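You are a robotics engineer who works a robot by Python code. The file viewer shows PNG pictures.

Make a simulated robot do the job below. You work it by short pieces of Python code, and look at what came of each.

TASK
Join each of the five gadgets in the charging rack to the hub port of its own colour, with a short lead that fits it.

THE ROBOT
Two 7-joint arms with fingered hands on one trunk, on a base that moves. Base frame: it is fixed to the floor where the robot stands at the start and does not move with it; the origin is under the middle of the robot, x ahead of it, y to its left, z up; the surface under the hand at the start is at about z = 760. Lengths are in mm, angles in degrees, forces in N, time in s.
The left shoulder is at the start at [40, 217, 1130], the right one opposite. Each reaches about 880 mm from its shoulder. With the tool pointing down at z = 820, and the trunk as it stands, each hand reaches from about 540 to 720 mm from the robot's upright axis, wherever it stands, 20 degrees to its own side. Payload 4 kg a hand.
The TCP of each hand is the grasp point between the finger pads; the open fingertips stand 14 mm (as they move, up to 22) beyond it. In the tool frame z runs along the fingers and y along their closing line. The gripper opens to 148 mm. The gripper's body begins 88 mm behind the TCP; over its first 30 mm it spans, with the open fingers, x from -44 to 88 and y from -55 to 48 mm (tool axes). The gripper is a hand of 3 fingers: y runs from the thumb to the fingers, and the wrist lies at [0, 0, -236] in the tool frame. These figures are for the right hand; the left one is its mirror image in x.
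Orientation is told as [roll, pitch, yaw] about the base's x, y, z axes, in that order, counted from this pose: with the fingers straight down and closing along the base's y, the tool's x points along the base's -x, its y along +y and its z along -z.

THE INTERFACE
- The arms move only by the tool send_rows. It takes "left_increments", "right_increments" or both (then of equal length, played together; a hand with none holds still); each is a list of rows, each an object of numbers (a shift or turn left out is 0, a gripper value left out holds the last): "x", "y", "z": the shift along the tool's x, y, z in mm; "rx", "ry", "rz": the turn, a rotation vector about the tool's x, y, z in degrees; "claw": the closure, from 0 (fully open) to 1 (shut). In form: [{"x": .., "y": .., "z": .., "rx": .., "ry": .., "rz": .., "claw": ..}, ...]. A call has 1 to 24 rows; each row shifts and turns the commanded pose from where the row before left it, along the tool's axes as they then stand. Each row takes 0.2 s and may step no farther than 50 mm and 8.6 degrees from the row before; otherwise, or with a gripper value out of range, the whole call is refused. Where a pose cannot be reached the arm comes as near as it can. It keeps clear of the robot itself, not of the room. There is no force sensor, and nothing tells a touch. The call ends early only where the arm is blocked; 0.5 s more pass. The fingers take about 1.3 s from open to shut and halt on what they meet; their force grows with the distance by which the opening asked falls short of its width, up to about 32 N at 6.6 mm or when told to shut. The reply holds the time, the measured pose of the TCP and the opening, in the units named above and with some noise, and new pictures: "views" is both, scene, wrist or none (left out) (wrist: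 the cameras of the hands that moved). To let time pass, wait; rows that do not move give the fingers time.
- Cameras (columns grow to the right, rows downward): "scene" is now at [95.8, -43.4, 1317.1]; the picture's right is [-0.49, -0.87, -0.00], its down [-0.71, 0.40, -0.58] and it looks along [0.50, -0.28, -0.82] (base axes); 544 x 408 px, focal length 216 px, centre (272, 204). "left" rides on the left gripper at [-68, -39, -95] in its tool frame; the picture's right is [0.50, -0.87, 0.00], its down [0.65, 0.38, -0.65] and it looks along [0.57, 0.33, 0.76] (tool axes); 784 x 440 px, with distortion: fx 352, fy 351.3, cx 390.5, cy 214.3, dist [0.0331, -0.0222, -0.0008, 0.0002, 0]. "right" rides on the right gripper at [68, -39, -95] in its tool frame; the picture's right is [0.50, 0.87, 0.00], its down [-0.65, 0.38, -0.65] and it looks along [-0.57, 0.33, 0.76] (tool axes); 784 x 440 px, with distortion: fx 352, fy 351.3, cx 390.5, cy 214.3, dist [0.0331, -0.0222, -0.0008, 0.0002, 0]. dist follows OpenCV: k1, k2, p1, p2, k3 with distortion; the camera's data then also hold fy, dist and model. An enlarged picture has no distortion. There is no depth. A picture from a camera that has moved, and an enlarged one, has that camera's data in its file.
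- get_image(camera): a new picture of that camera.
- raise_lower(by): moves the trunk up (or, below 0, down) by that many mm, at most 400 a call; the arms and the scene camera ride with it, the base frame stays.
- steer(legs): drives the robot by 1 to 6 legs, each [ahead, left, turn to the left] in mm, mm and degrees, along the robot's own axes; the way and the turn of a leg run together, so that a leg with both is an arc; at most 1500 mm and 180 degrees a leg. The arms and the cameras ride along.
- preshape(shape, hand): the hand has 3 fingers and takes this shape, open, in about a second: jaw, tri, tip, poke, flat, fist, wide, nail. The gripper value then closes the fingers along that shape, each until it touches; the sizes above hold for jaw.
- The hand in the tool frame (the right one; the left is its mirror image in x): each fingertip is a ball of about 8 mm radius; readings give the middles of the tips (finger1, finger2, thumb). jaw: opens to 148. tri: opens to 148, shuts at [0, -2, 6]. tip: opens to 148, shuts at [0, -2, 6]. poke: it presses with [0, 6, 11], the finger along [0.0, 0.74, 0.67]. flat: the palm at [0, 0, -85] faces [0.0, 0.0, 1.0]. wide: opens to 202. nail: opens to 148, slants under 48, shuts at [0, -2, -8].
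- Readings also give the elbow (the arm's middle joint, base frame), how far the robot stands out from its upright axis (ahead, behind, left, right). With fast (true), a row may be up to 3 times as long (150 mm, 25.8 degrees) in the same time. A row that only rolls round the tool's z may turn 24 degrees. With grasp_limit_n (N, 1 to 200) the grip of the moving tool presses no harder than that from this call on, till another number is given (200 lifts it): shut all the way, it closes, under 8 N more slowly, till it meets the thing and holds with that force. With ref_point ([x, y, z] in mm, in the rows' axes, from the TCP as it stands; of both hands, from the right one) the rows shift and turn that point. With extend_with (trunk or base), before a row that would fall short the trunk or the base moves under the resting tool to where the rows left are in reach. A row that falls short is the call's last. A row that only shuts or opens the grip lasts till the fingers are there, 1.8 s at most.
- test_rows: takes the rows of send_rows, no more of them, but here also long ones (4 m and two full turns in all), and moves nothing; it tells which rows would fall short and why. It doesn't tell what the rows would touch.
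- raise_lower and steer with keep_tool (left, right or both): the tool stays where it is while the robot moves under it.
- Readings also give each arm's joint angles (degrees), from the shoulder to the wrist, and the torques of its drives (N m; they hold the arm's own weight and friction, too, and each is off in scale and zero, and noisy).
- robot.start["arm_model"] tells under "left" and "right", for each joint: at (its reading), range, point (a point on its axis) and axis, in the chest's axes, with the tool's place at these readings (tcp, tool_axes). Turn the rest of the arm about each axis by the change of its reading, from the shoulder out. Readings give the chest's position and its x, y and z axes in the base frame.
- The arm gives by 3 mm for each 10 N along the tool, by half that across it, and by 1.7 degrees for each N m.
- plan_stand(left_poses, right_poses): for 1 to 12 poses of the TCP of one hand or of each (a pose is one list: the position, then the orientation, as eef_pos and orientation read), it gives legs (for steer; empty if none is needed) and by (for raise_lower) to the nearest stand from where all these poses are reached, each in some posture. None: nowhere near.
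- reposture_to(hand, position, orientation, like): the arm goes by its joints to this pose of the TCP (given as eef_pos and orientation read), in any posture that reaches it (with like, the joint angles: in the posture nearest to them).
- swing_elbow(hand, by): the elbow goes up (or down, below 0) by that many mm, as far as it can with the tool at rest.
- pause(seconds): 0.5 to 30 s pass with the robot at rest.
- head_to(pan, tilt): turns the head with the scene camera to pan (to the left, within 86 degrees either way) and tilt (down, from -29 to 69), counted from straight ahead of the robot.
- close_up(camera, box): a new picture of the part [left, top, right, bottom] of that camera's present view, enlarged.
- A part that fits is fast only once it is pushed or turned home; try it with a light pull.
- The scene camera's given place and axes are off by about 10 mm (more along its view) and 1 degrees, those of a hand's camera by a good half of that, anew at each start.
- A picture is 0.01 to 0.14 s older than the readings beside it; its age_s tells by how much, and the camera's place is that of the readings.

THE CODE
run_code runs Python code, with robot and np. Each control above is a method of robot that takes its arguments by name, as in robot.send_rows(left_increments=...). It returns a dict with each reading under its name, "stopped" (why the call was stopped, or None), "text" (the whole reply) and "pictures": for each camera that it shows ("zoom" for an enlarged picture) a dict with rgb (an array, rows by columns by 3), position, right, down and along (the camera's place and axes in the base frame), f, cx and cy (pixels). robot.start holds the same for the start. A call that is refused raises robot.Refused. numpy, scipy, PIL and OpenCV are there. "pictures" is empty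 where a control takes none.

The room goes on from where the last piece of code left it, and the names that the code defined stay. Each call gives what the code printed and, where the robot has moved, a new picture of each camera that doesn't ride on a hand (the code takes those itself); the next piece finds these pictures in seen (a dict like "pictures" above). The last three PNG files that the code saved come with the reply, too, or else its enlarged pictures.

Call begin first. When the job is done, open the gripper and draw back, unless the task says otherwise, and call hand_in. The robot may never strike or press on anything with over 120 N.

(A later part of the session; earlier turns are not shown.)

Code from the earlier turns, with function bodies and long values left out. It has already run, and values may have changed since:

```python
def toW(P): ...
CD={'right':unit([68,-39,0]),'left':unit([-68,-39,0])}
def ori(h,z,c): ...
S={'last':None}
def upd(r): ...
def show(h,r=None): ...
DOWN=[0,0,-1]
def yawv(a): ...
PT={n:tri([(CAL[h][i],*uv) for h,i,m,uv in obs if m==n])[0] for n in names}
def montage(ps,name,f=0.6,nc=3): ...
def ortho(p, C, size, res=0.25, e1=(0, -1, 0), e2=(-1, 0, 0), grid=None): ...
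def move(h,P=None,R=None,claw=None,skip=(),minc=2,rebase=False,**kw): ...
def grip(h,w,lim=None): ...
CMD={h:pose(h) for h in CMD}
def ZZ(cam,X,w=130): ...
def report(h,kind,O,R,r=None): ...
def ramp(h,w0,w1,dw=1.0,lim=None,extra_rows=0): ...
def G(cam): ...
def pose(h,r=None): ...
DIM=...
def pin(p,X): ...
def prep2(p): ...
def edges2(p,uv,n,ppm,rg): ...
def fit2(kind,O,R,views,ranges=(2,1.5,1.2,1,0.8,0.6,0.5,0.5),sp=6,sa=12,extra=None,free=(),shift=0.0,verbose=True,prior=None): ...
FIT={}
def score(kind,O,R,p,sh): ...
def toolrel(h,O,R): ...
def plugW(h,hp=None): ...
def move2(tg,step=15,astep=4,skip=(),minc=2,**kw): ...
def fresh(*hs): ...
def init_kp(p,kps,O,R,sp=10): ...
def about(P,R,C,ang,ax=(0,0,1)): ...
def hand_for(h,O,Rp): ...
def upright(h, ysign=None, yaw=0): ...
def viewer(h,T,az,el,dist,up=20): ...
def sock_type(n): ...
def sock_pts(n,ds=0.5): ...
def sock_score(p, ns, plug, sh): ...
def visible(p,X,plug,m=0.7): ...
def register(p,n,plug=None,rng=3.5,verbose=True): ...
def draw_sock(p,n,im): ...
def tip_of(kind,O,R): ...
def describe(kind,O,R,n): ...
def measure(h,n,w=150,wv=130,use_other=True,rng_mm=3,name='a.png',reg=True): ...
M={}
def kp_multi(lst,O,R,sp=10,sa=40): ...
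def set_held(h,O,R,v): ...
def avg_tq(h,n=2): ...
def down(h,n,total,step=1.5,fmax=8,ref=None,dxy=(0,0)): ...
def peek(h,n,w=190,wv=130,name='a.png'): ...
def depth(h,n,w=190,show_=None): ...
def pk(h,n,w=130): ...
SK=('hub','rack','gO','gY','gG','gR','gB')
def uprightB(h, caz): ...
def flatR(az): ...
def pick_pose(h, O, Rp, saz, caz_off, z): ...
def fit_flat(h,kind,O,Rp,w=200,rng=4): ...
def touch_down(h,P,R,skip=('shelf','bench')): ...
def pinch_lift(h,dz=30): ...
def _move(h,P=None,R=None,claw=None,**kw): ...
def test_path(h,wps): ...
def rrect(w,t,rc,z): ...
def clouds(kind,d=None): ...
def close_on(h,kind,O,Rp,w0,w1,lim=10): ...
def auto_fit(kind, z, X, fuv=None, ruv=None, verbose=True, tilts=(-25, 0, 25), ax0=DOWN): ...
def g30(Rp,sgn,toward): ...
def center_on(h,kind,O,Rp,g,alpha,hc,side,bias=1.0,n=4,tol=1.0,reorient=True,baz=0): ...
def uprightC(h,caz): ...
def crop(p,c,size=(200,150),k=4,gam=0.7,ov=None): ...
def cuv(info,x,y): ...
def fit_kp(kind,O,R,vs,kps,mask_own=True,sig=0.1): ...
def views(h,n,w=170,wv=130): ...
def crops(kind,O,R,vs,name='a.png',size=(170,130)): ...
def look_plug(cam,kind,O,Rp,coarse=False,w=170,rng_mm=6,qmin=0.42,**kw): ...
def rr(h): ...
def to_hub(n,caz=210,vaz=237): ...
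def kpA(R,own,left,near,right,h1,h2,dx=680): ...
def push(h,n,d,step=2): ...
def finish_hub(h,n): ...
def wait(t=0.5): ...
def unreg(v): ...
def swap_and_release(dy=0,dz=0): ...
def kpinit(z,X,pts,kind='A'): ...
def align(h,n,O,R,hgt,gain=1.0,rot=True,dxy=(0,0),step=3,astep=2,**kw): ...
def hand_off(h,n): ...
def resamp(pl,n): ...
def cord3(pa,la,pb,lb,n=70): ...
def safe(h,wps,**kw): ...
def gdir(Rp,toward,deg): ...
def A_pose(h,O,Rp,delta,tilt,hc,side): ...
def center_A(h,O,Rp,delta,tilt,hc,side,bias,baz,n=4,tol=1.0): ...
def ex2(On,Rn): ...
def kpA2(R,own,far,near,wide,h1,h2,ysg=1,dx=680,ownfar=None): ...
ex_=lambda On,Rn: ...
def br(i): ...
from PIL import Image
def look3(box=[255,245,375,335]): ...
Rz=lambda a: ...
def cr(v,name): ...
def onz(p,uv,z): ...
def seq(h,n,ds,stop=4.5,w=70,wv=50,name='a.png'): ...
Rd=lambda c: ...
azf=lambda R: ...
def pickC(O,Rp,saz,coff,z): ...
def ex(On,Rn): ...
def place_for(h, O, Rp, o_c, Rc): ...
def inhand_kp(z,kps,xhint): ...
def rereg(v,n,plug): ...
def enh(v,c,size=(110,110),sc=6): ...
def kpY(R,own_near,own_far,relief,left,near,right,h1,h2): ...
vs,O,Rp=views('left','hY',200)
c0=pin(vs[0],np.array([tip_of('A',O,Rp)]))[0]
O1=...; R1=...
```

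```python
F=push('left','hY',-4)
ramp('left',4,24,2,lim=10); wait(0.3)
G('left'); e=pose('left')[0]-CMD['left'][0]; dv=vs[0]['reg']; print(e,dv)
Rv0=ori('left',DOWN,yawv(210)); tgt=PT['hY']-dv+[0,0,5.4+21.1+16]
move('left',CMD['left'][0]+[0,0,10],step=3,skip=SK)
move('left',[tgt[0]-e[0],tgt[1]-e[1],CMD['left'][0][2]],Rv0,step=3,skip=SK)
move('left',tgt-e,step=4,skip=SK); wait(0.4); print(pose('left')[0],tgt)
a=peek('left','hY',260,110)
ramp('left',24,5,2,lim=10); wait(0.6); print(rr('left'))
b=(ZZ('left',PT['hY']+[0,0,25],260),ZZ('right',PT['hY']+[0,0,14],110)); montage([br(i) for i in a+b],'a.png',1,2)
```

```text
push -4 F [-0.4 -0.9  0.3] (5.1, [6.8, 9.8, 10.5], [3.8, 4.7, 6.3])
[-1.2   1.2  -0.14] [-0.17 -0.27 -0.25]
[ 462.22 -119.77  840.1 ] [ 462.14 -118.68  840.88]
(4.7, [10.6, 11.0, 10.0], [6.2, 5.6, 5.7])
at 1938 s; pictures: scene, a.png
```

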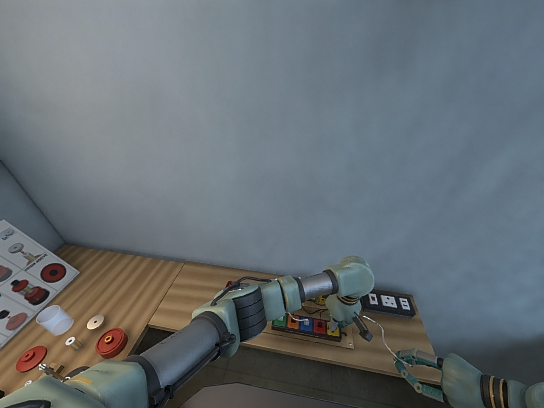

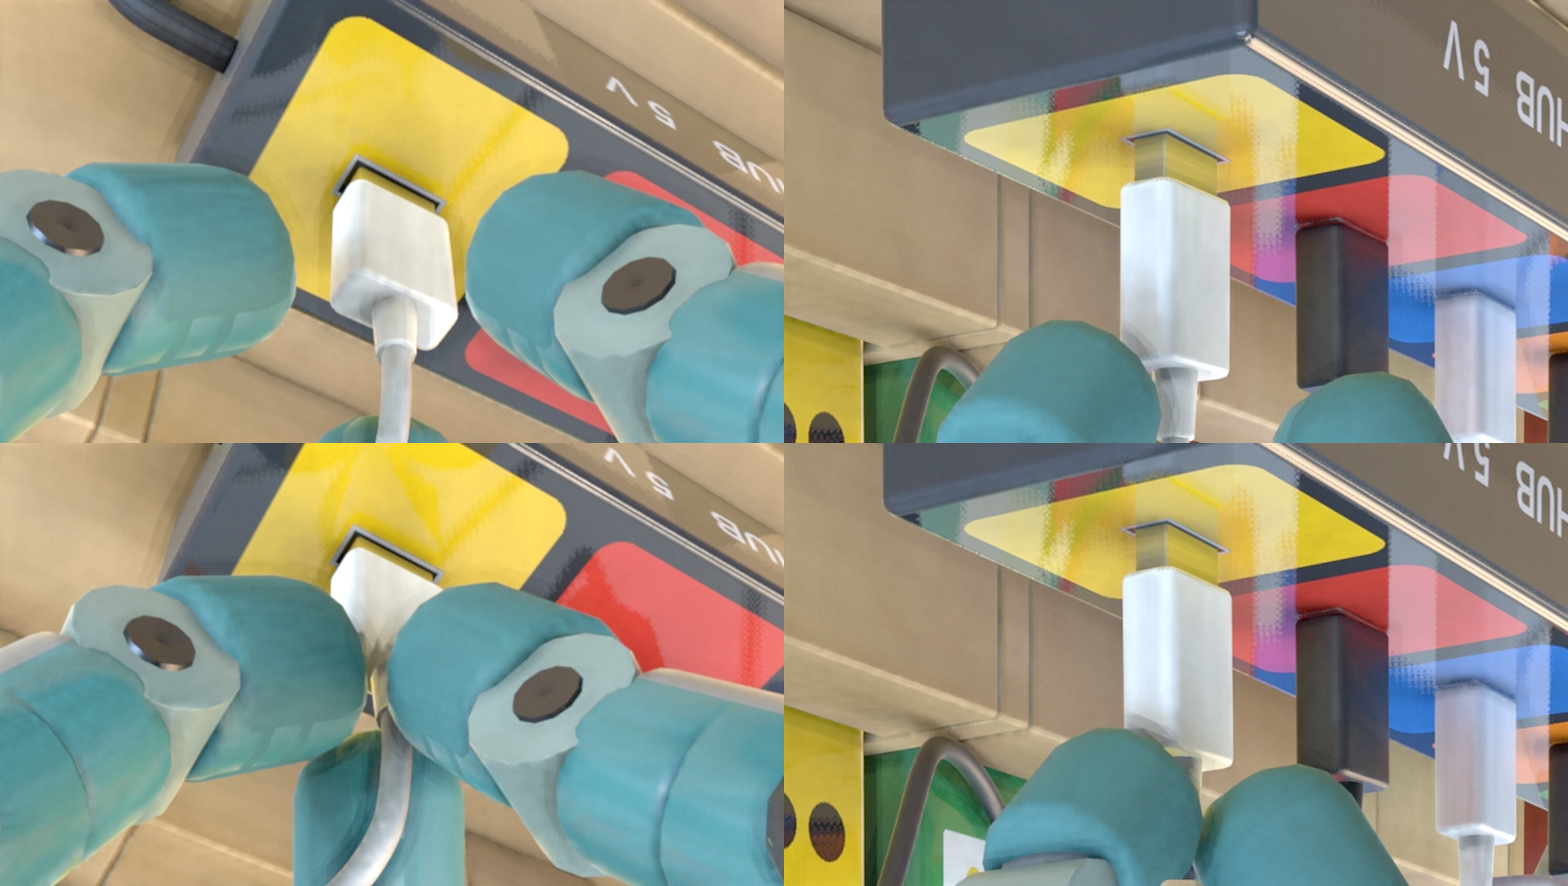

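```python
grip('left',5,20); M['ref']=avg_tq('left')
ims=[]
for i in range(7):
    F=push('left','hY',3 if i<4 else 2)
    ims.append(br(ZZ('right',PT['hY']+[0,0,12],100)))
    if F[2]>19 or np.linalg.norm(F[:2])>6: break
montage(ims,'a.png',0.6,3)
```

```text
push 3 F [ 0.3 -0.   1.7] (5.2, [10.6, 10.7, 10.0], [6.2, 5.7, 5.7])
push 3 F [ 0.1 -0.1  1.4] (5.4, [10.6, 10.1, 11.3], [6.2, 5.6, 6.0])
push 3 F [-0.8  0.3  5. ] (5.1, [10.6, 10.6, 11.3], [6.2, 5.8, 6.0])
push 3 F [-1.1  1.   6.5] (5.0, [11.5, 11.7, 11.3], [5.7, 7.2, 6.0])
push 2 F [ 0.1 -0.9  4.3] (4.6, [10.1, 12.0, 11.3], [5.9, 5.2, 5.5])
push 2 F [0.1 0.1 4.5] (5.4, [10.1, 12.0, 11.3], [5.9, 5.2, 5.5])
push 2 F [-0.2  0.5  6.9] (5.3, [10.1, 10.5, 11.3], [5.9, 6.4, 5.5])
at 1949 s; pictures: scene, a.png
```

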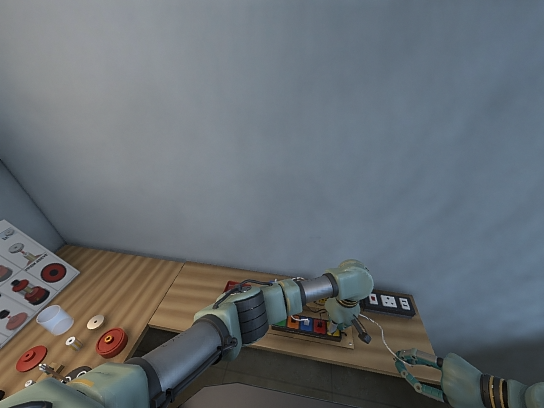

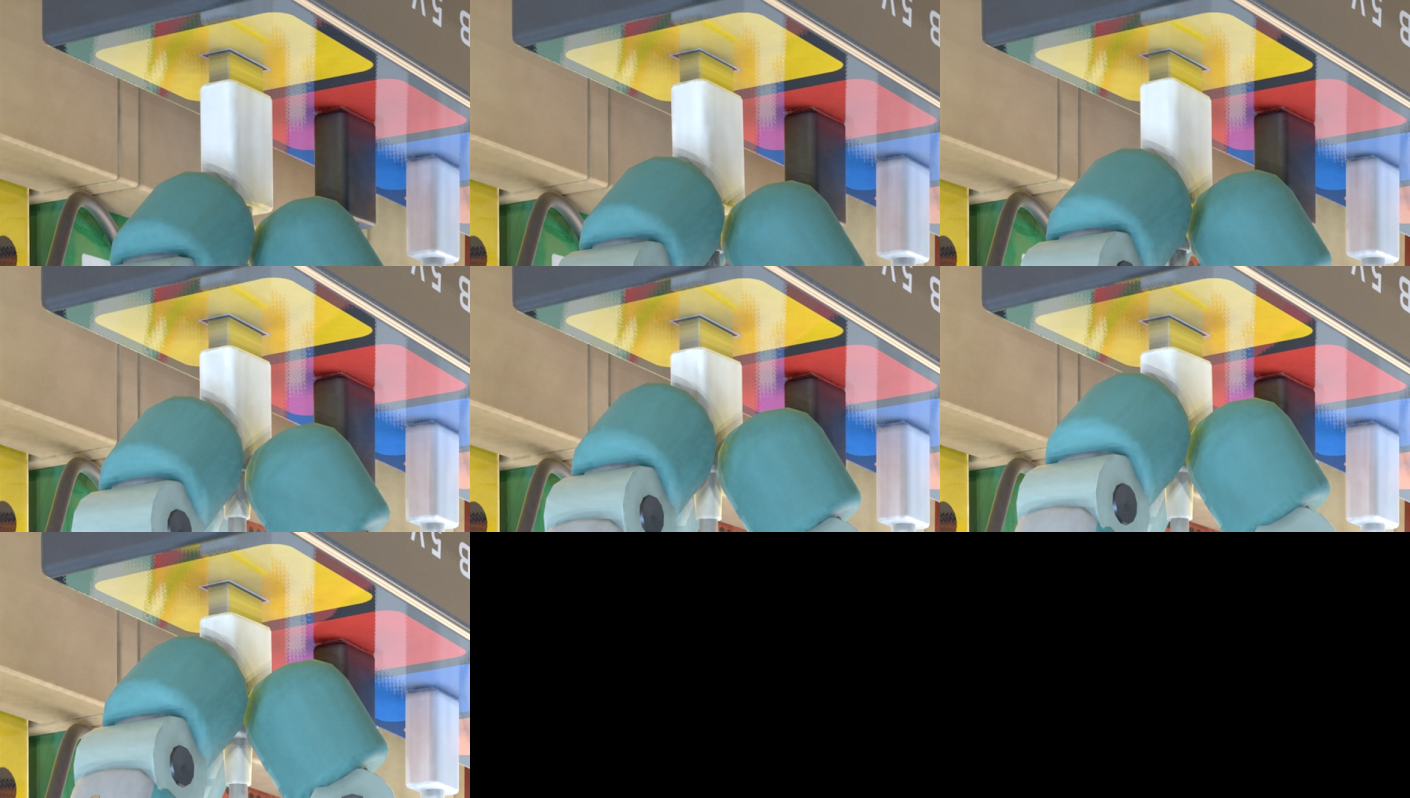

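```python
F=push('left','hY',-3)
ramp('left',5,24,2,lim=10); wait(0.3)
G('left'); e=pose('left')[0]-CMD['left'][0]
move('left',tgt-e+[0,0,0.5],step=4,skip=SK); wait(0.4); G('left'); e2=pose('left')[0]-tgt; print(e2)
move('left',CMD['left'][0]-[e2[0],e2[1],0],skip=SK)
ramp('left',24,4,2,lim=10); grip('left',0,8); wait(0.5); print(rr('left')); grip('left',0,25); wait(0.6); print(rr('left'))
b=(ZZ('left',PT['hY']+[0,0,25],260),ZZ('right',PT['hY']+[0,0,20],130)); montage([br(i) for i in b],'a.png',1,2)
```

```text
push -3 F [ 0.8 -1.3  2.8] (3.6, [10.1, 10.5, 11.3], [5.9, 6.4, 5.5])
[-0.22 -0.77  1.51]
(4.8, [5.1, 8.6, 7.9], [3.6, 4.0, 4.2])
(4.7, [5.1, 4.7, 5.8], [3.0, 2.7, 3.8])
at 1960 s; pictures: scene, a.png
```

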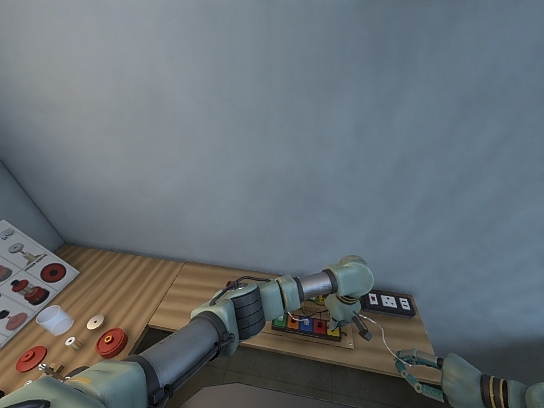

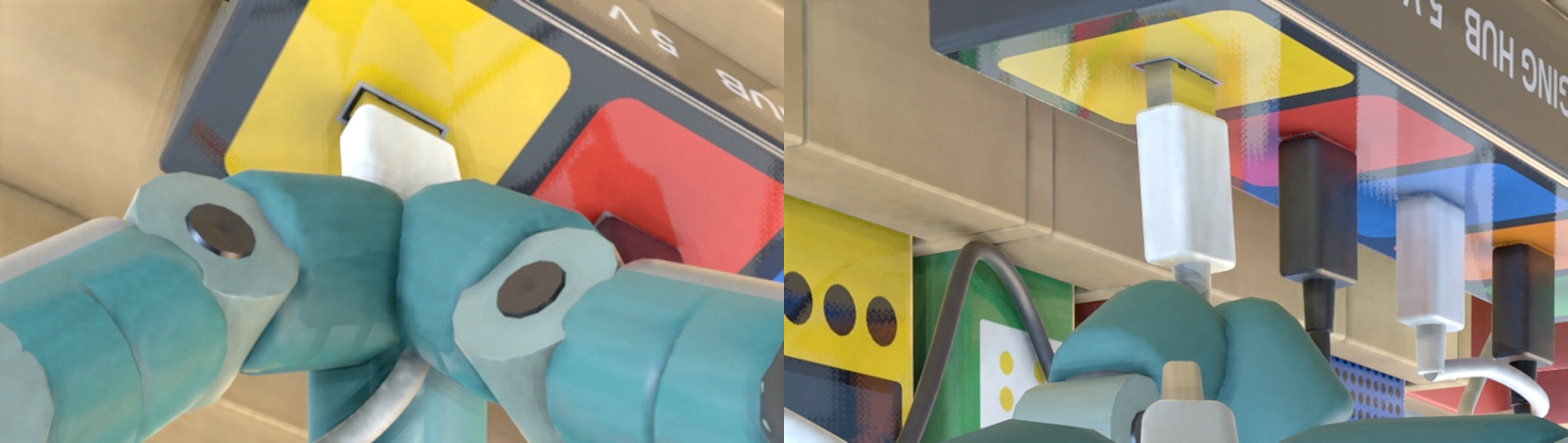

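```python
grip('left',0,14); move('left',CMD['left'][0]+[0.3,-1.5,0],skip=SK); wait(0.3); M['ref']=avg_tq('left')
ims=[]
for i in range(4):
    F=push('left','hY',3)
    ims.append(br(ZZ('right',PT['hY']+[0,0,16],120)))
    if F[2]>19 or np.linalg.norm(F[:2])>6: break
montage(ims,'a.png',0.9,2)
```

```text
push 3 F [-0.1  0.5  5.9] (4.1, [5.0, 4.7, 5.8], [2.7, 2.7, 3.8])
push 3 F [ 0.5  0.8 10.4] (4.7, [5.0, 4.7, 7.2], [2.7, 2.7, 4.0])
push 3 F [ 0.4  1.1 14.1] (4.9, [5.0, 4.6, 7.2], [2.7, 2.4, 4.0])
push 3 F [ 0.7  0.  11.8] (4.9, [5.0, 4.4, 7.2], [2.7, 1.8, 4.0])
at 1968 s; pictures: scene, a.png
```

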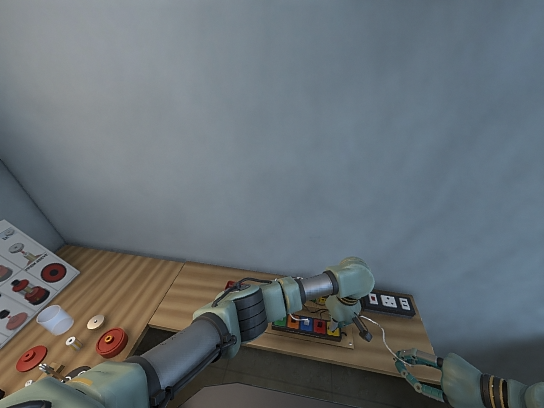

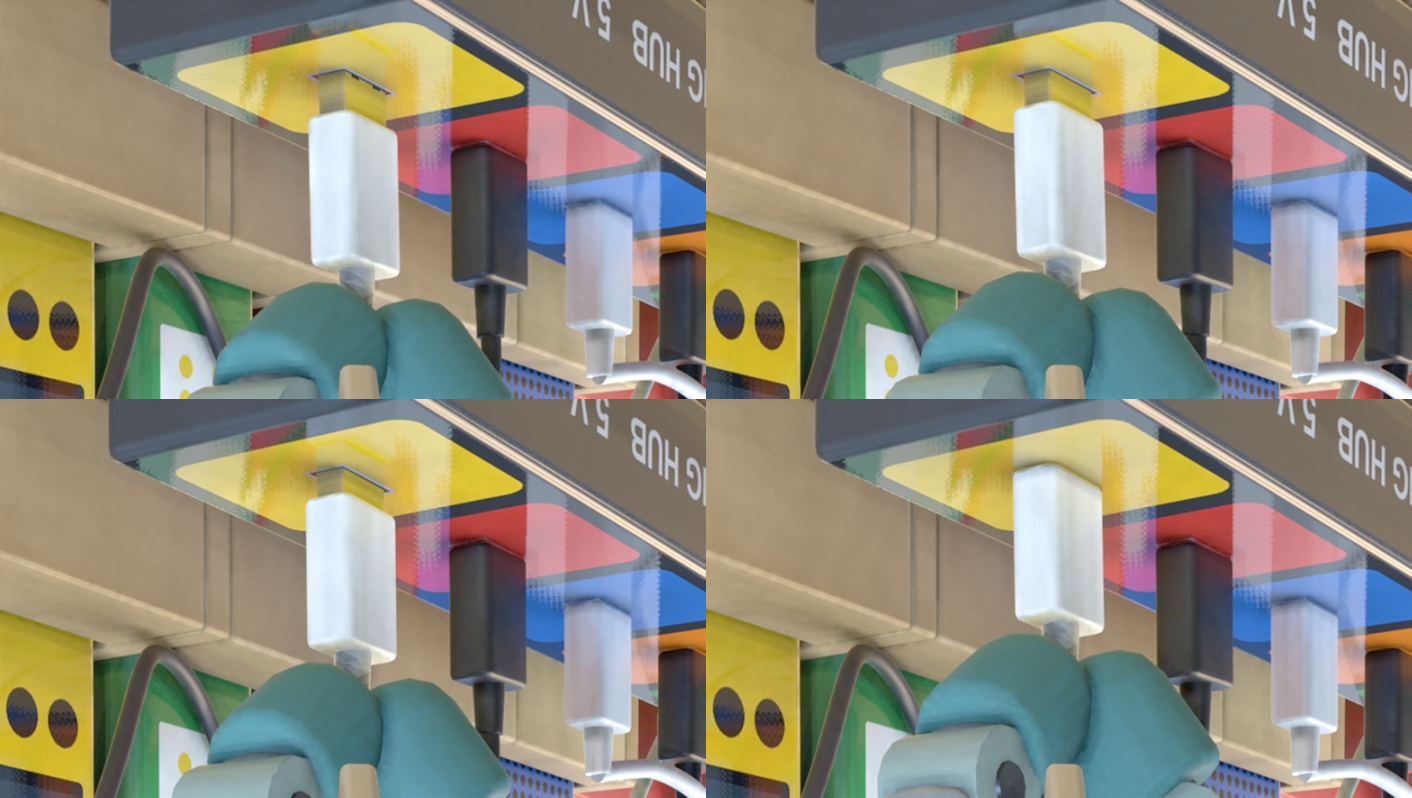

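```python
F=push('left','hY',1.5)
F=push('left','hY',-6.5)
for i in range(3):
    F=push('left','hY',-1.3)
    if F[2]<-2.5: break
a=ZZ('right',PT['hY']+[0,0,8],70)
push('left','hY',1.5)
ramp('left',2,26,2,lim=10); move('left',CMD['left'][0]+[0,0,20],step=4,skip=SK); ramp('left',26,44,3)
move('left',CMD['left'][0]+[0,0,70],step=8,skip=SK)
b=ZZ('right',PT['hY']+[0,0,8],70); montage([br(a)[::-1,::-1],br(b)[::-1,::-1]],'b.png',1,2)
l=G('left'); r_=G('right'); montage([br(l),br(r_)[::-1,::-1]],'a.png',1,2)
```

```text
push 1.5 F [ 0.5  1.4 13.7] (4.9, [5.0, 4.4, 7.2], [2.7, 1.8, 4.0])
push -6.5 F [ 1.8 -0.8  2.8] (4.6, [5.0, 5.0, 7.2], [2.7, 3.1, 4.0])
push -1.3 F [-0.2 -1.1  0.4] (4.6, [5.0, 5.0, 7.2], [2.7, 3.1, 4.0])
push -1.3 F [ 0.2 -1.3 -2.8] (4.4, [6.0, 5.0, 7.2], [3.7, 3.1, 4.0])
push 1.5 F [ 0.1 -0.5 -1.4] (4.4, [6.0, 5.0, 7.2], [3.7, 3.1, 4.0])
at 1982 s; pictures: scene, b.png, a.png
```

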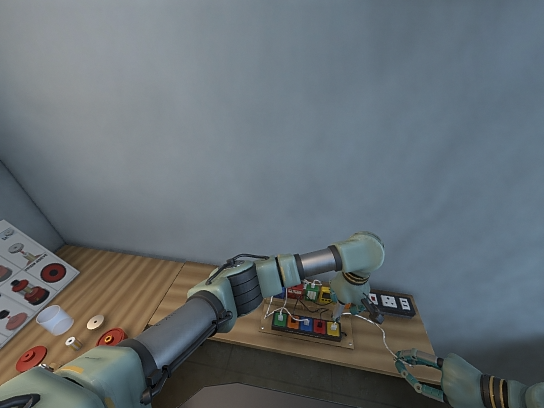

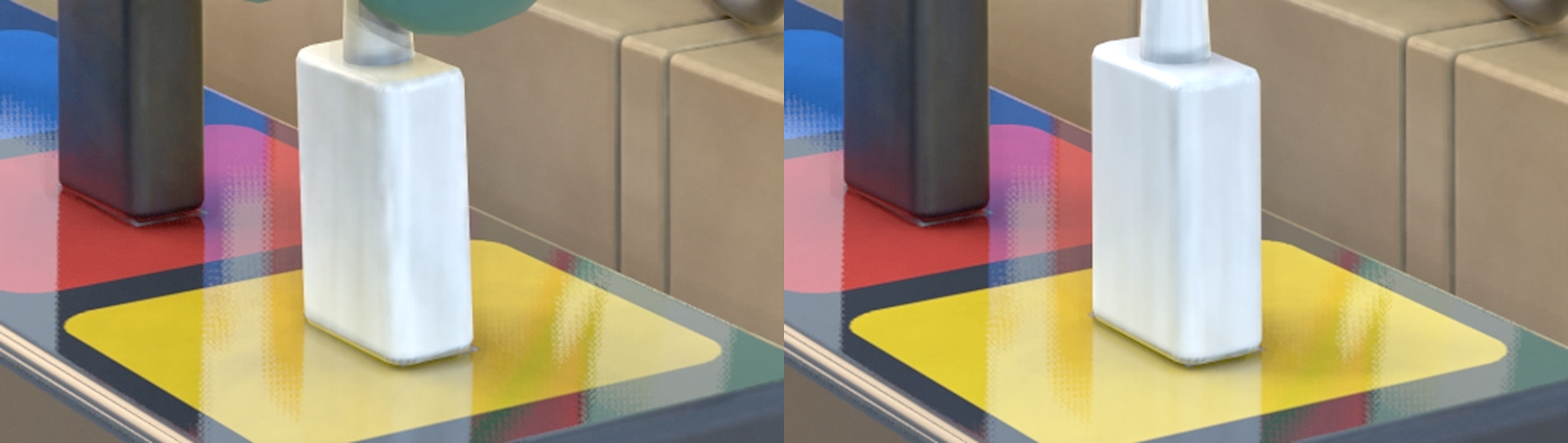

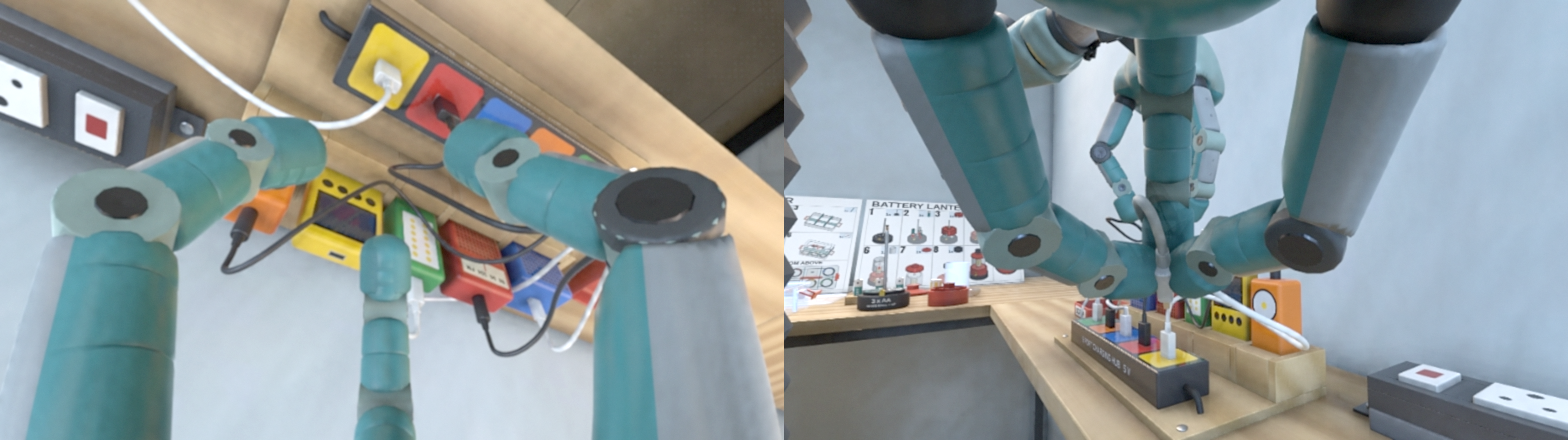

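```python
a=ZZ('left',PT['gY'],50); Oc,Rc=plugW('right'); b=ZZ('right',Oc,130)
im=ortho(dict(a,rgb=br(a)),PT['gY'],(24,18),0.04,grid=2); montage([im,br(b)],'a.png',1,2)
fresh()
for az in (125,135,150,165,180):
    for el in (16,24):
        Pv,Rv=viewer('left',PT['gY'],az,el,300,up=10); print(az,el,Pv.round(),test_path('left',[([440,-60,1020],CMD['left'][1]),(Pv+[0,0,70],Rv),(Pv,Rv)])[:110])
for c in (270,90):
    Pg,Rg=hand_for('right',PT['gY']+[0,0,35],uprightC('right',c)); print(c,Pg.round(),(Rg@CD['right']).round(2))
```

```text
125 16 [457.  33. 937.] every row is in reach
125 24 [464.  24. 960.] every row is in reach
135 16 [435.  14. 937.] every row is in reach
135 24 [443.   7. 960.] every row is in reach
150 16 [409. -20. 937.] every row is in reach
150 24 [418. -26. 960.] every row is in reach
165 16 [392. -60. 937.] every row is in reach
165 24 [403. -63. 960.] every row is in reach
180 16 [ 386. -103.  937.] every row is in reach
180 24 [ 397. -103.  960.] every row is in reach
270 [553. -98. 924.] [ 0.03 -1.   -0.07]
90 [ 552. -109.  924.] [-0.03  1.   -0.07]
at 1982 s; pictures: scene, a.png
```

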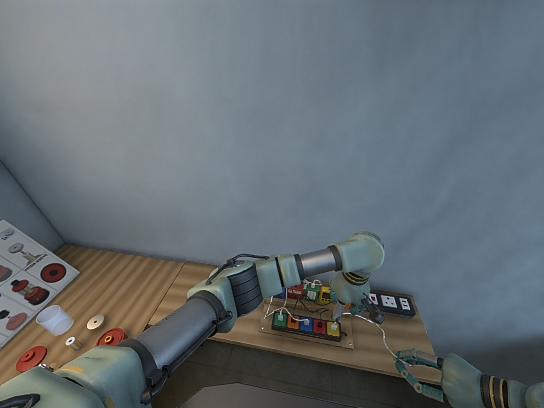

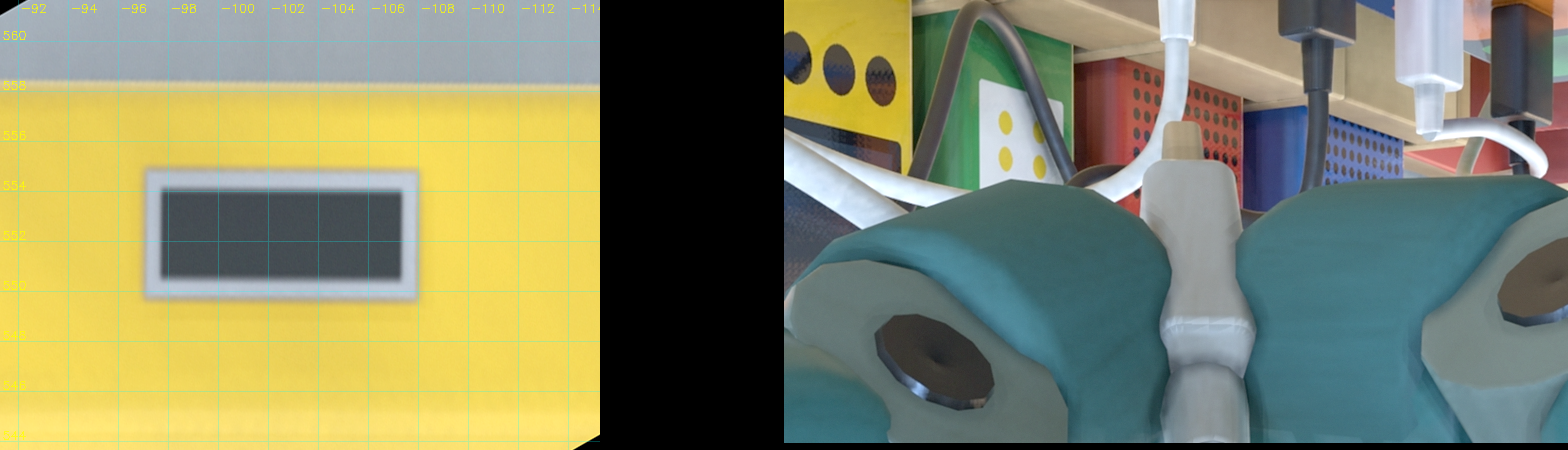

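```python
Pv,Rv=viewer('left',PT['gY']+[0,0,30],170,14,340,up=10); print(Pv)
safe('left',[([440,-70,1020],CMD['left'][1]),(Pv+[0,0,50],Rv)],step=20,astep=6)
upd(robot.preshape(shape='jaw',hand='left')); grip('left',105,200)
safe('left',[(Pv,Rv)],step=20)
Pg,Rg=hand_for('right',PT['gY']+[0,0,35],uprightC('right',270))
wps=[([400,-290,960],ori('right',[0.3,0.45,-0.84],yawv(245))),([470,-260,1030],Rg),([540,-200,1055],Rg)]
print(test_path('right',wps+[([553,-98,1050],Rg),(Pg-[0,0,35],Rg)]))
```

```text
[348.45 -67.29 971.1 ]
every row is in reach
at 1989 s; pictures: scene
```

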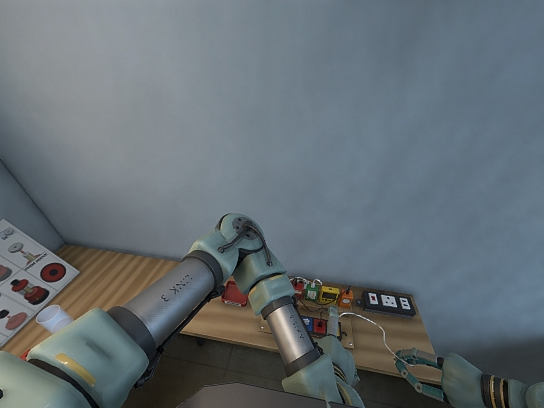

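```python
print(toW(S['last']['left_elbow'])); show('left')
safe('right',wps,step=10,astep=4); wait(0.5); show('right'); print(toW(S['last']['right_elbow']))
l=G('left'); r_=G('right'); Image.fromarray(br(l)[::-1,::-1]).save('a.png'); Image.fromarray(br(r_)).save('b.png'); print(rr('right'))
```

```text
[ 385.45  144.59 1215.4 ]
left P [350.2 -66.6 971.5] z [ 0.7  -0.13 -0.7 ] c [-0.69  0.12 -0.71] w 102.3 q [  78   -8 -121  130   83 -140  127] stop None
right P [ 538.7 -199.6 1054.4] z [-0.06  0.07 -0.99] c [ 0.03 -1.   -0.07] w 0.9 q [ 104   34 -116   87  133  -85  -81] stop None
[ 349.29 -393.19 1368.9 ]
(0.9, [8.8, 4.6, 7.4], [6.1, 4.4, 5.6])
at 1998 s; pictures: scene, a.png, b.png
```

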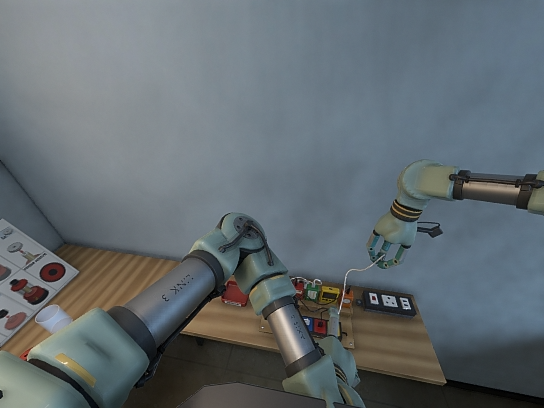

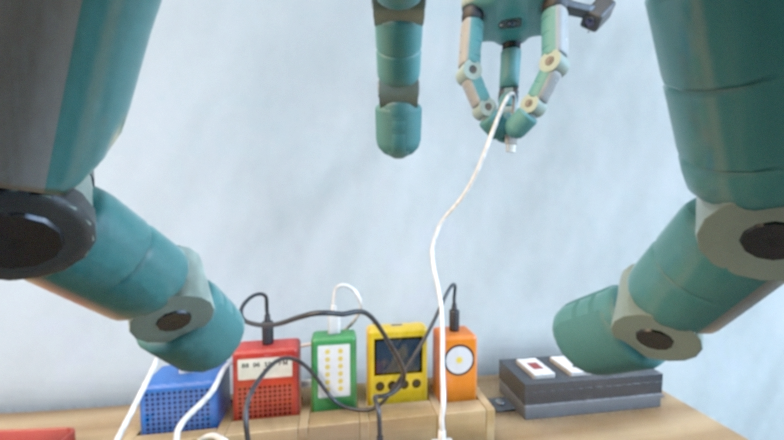

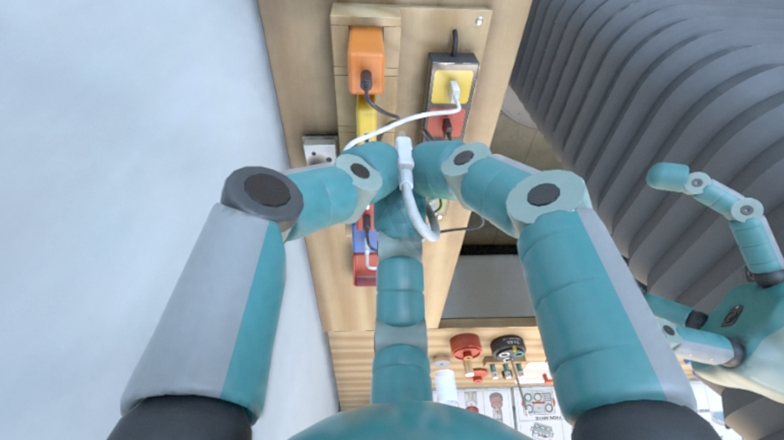

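```python
Pg2,Rg2=hand_for('right',PT['gY']+[0,0,35],uprightC('right',90))
wps=[([535,-180,1045],Rz(-60)@Rg),([535,-150,1035],Rz(-120)@Rg),([545,-115,1020],Rg2)]
print(test_path('right',wps+[(Pg2,Rg2),(Pg2-[0,0,45],Rg2)]))
safe('right',wps,step=10,astep=5); wait(0.5); show('right'); print(toW(S['last']['right_elbow']))
l=G('left'); r_=G('right'); Image.fromarray(br(l)[::-1,::-1]).save('a.png'); Image.fromarray(br(r_)).save('b.png'); print(rr('right'))
```

```text
every row is in reach
right P [ 544.4 -115.5 1018.1] z [ 0.07 -0.07 -0.99] c [-0.04  1.   -0.07] w 0.6 q [ 107   17 -128   89  123  -72  112] stop None
[ 382.05 -295.91 1391.8 ]
(0.6, [8.8, 4.2, 7.4], [6.1, 5.3, 5.6])
at 2007 s; pictures: scene, a.png, b.png
```

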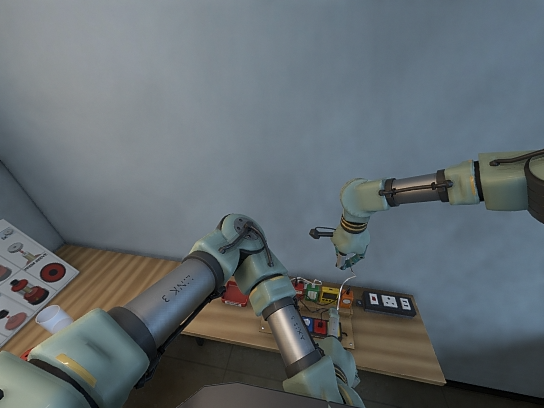

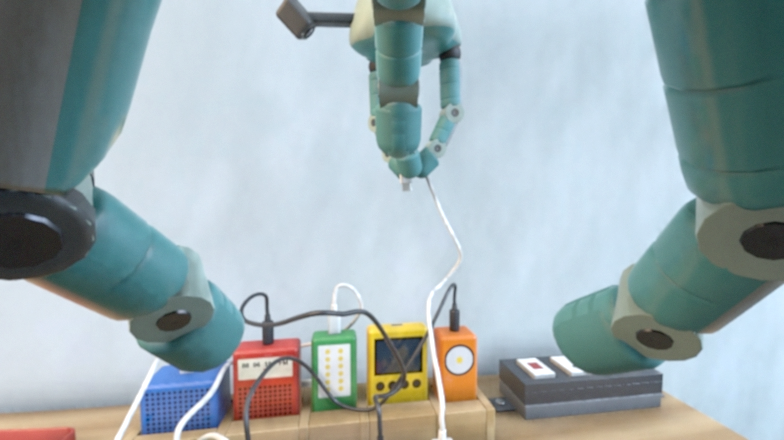

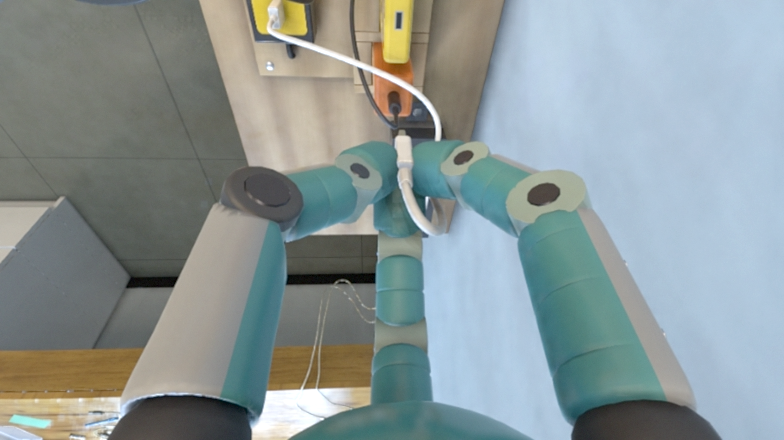

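```python
safe('right',[(Pg2+[0,0,40],Rg2),(Pg2+[0,0,-8],Rg2)],step=8,astep=3,skip=SK)
Pv,Rv=viewer('left',PT['gY'],178,18,290,up=8); print(Pv)
safe('left',[(Pv,Rv)],step=15,astep=5); wait(0.4)
l=G('left'); r_=G('right'); montage([br(l)[::-1,::-1],br(r_)],'c.png',1,2)
vs,O,Rp=views('right','gY',170,100); crops('C',O,Rp,vs); montage([br(v) for v in vs],'b.png',1,2); print(rr('right'))
```

```text
[397.62 -97.88 935.71]
reg gY [-1.23 -1.4 ] score 90.0 n 44
reg gY [ 0.83 -0.16] score 47.9 n 44
(0.6, [8.8, 4.2, 7.4], [6.1, 5.3, 5.6])
at 2013 s; pictures: scene, c.png, a.png, b.png
```

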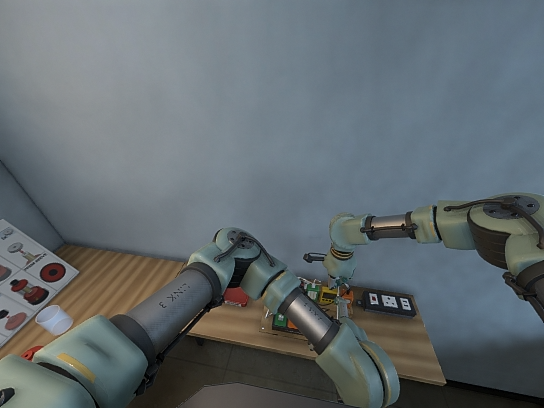

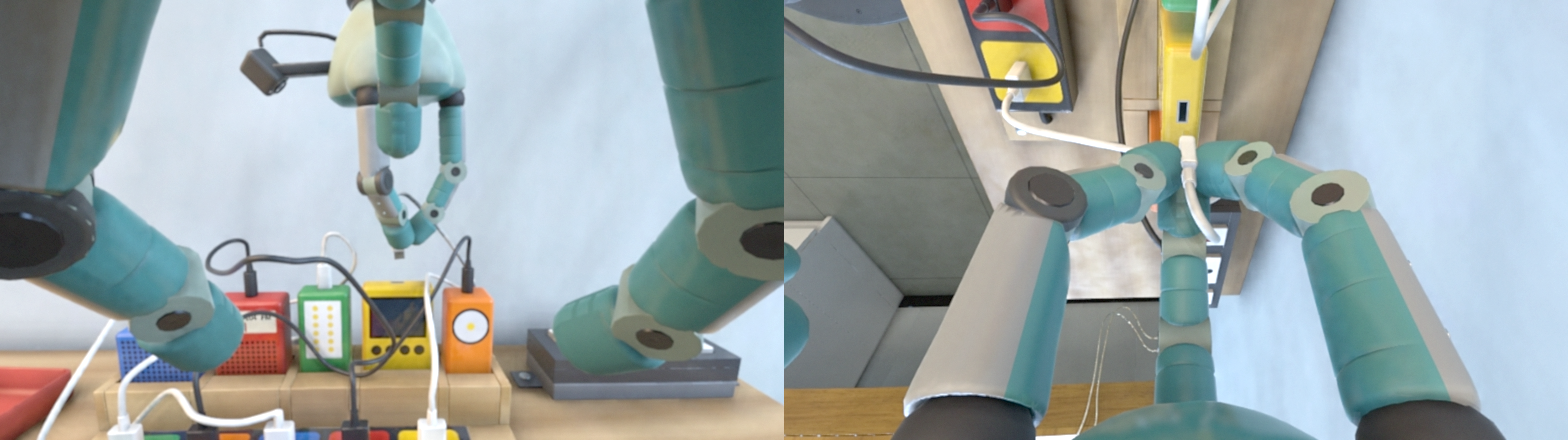

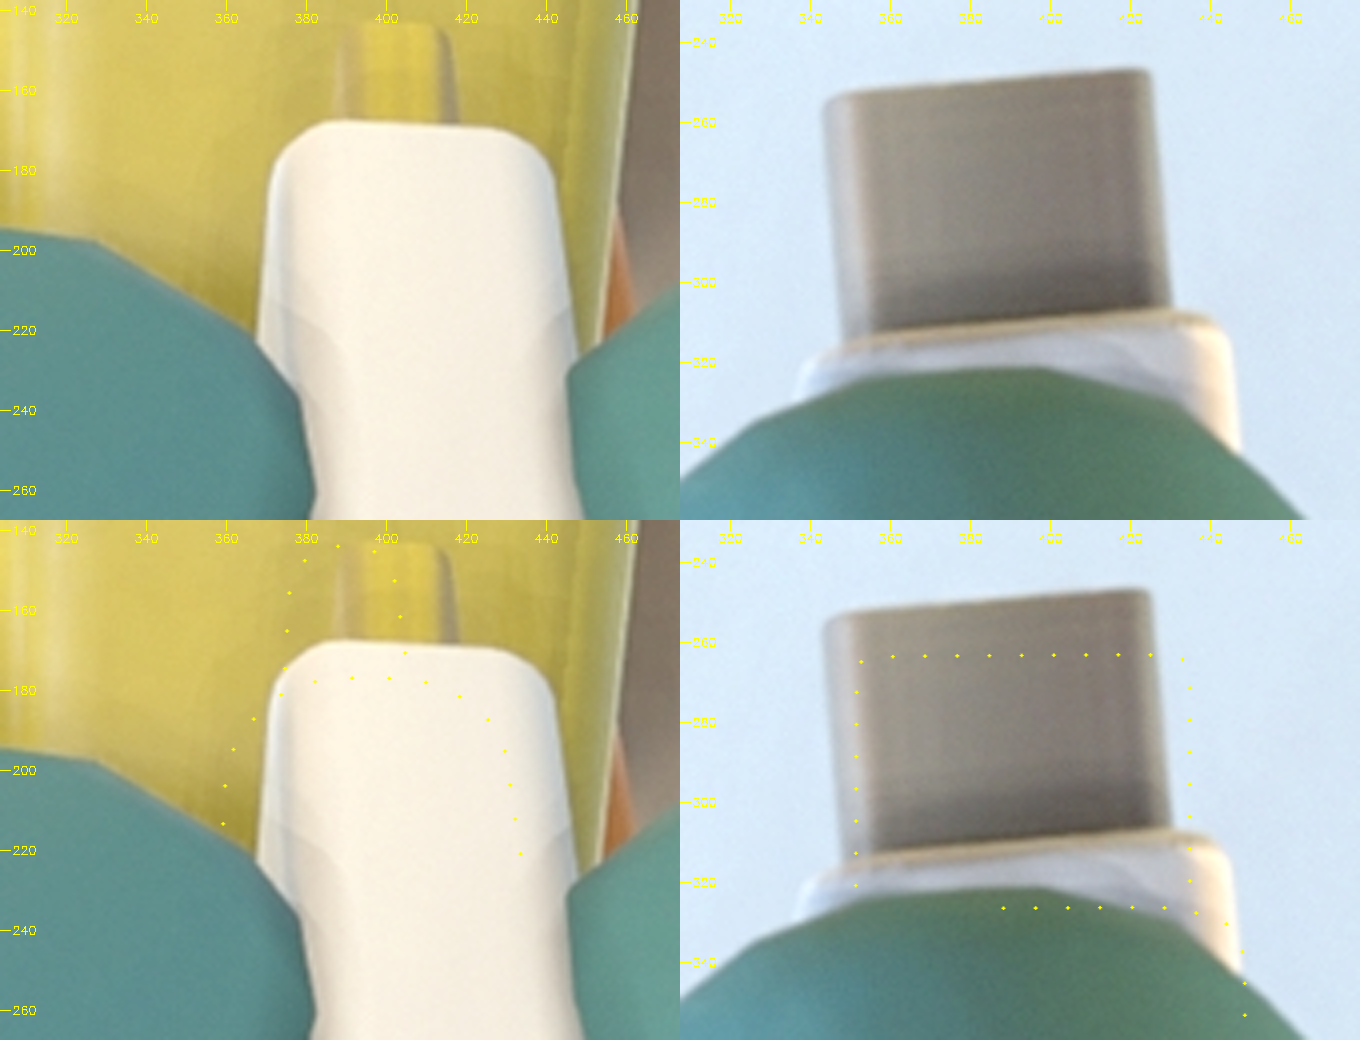

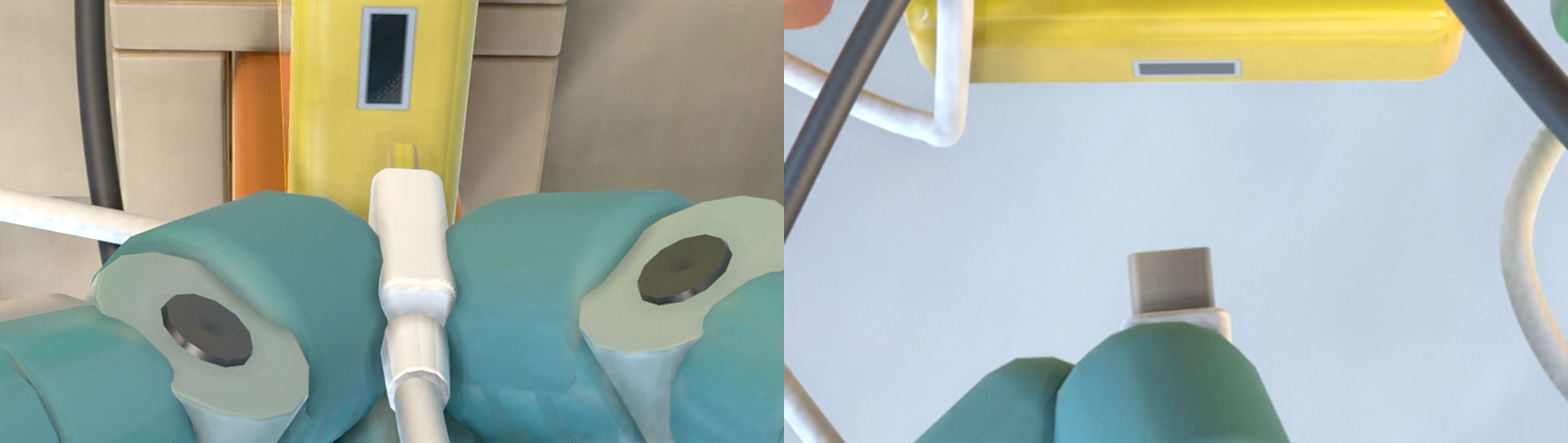

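```python
M['dimC_old']=dict(DIM['C']); _clouds_old=clouds
def clouds(kind,d=None):
    d=d or DIM[kind]; c=_clouds_old(kind,d)
    if kind=='C' and d.get('rs'):
        c[1]=np.vstack([rrect(d['w'],d['t'],d['rs'],z) for z in (0,d['l'])])
    return c
DIM['C'].update(rc=1.1,rs=0.5,f=0.8)
O1,R1=fit2('C',O+[0.8,-0.5,-1.2],Rp,vs,ranges=(2,1.5,1.2,1,0.8,0.6,0.5,0.5),free=('W','T')); describe('C',O1,R1,'gY'); DIM['C'].update(FIT['d']); crops('C',O1,R1,vs)
```

```text
fit [(29, 47), (46, 62)] O [ 552.36 -104.61  896.18] axis [ 0.03 -0.07 -1.  ] x [-0.05 -1.    0.07] {'W': np.float64(10.94), 'T': np.float64(5.99)}
tip-socket [-0.09 -1.81 19.25] lean(x,y) [ 1.5 -4.2] yaw -2.1
at 2013 s; pictures: a.png
```

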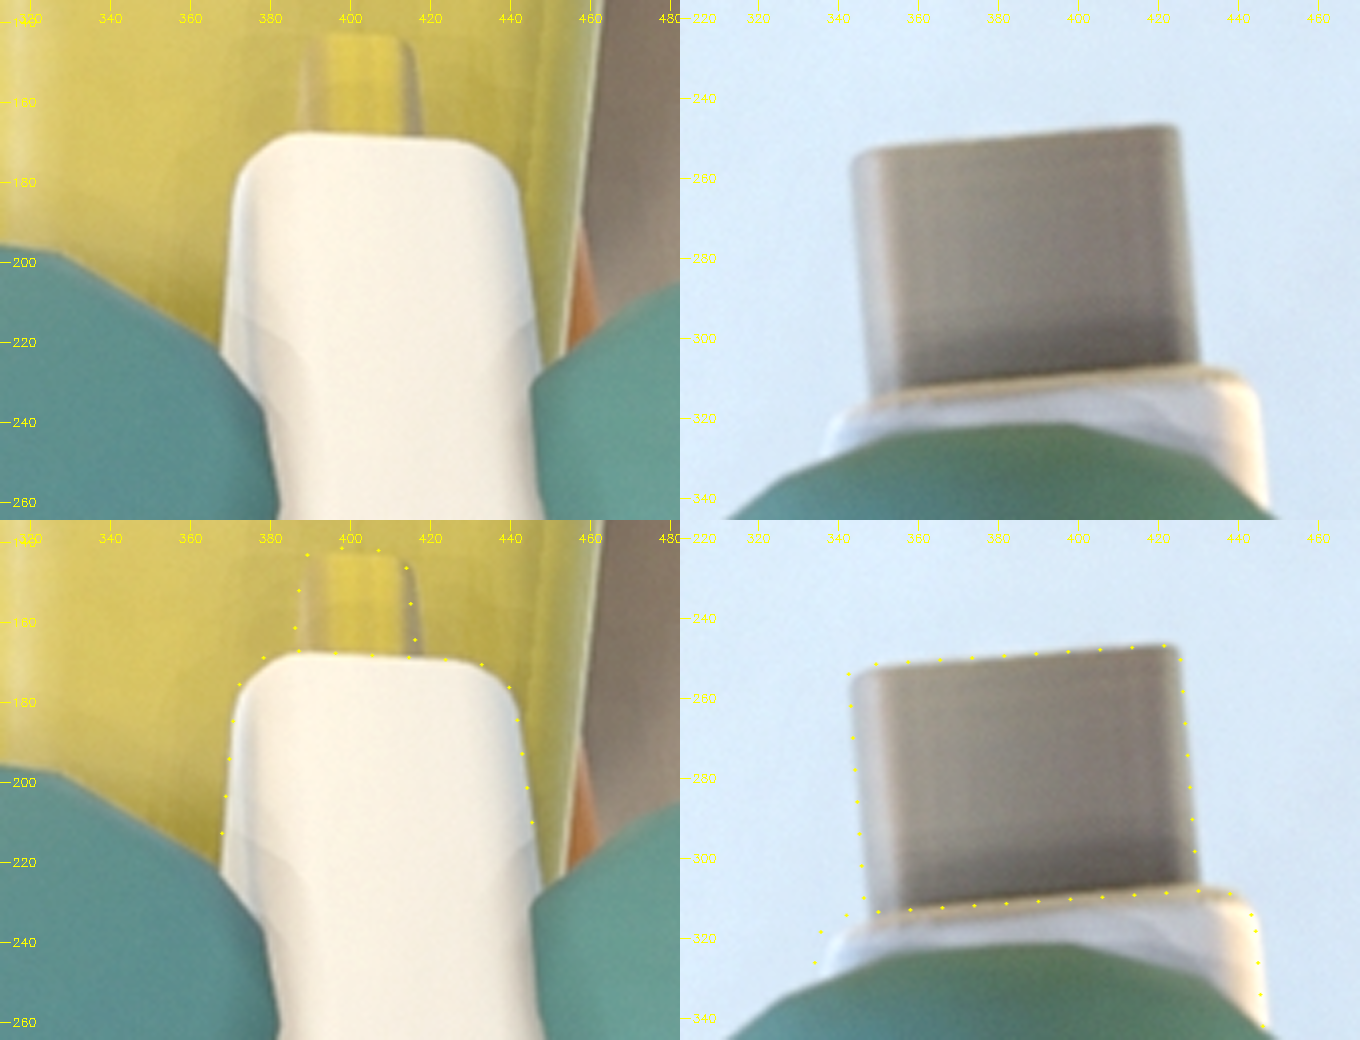

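```python
set_held('right',O1,R1,vs[0]); report('right','C',O1-vs[0]['reg'],R1)
grip('right',0,11); wait(0.3)
align('right','gY',O1,R1,3.8); wait(0.3)
vs,O,Rp=views('right','gY',150,80); O1,R1=fit2('C',O,Rp,vs); describe('C',O1,R1,'gY'); crops('C',O1,R1,vs); montage([br(v) for v in vs],'b.png',1,2); print(rr('right'))
```

```text
tips in plug frame [[3.1, -7.7, -13.9], [10.8, 1.0, -14.4], [3.5, 7.0, -13.8]] mean [  5.8   0.1 -14. ] | tilt 2.2 o [ 6.6  0.4 19.7] ax [ 0.   -0.04  1.  ] x [-1.   -0.08 -0.  ]
reg gY [-1.33  1.22] score 76.9 n 23
reg gY [ 0.9  -0.15] score 52.4 n 44
fit [(41, 62), (54, 73)] O [ 552.33 -103.66  880.96] axis [-0.01 -0.03 -1.  ] x [ 0.05 -1.    0.03]
tip-socket [-0.37 -0.58  4.  ] lean(x,y) [-0.6 -1.8] yaw 3.3
(0.3, [8.8, 3.2, 7.4], [6.1, 5.1, 5.6])
at 2017 s; pictures: scene, a.png, b.png
```

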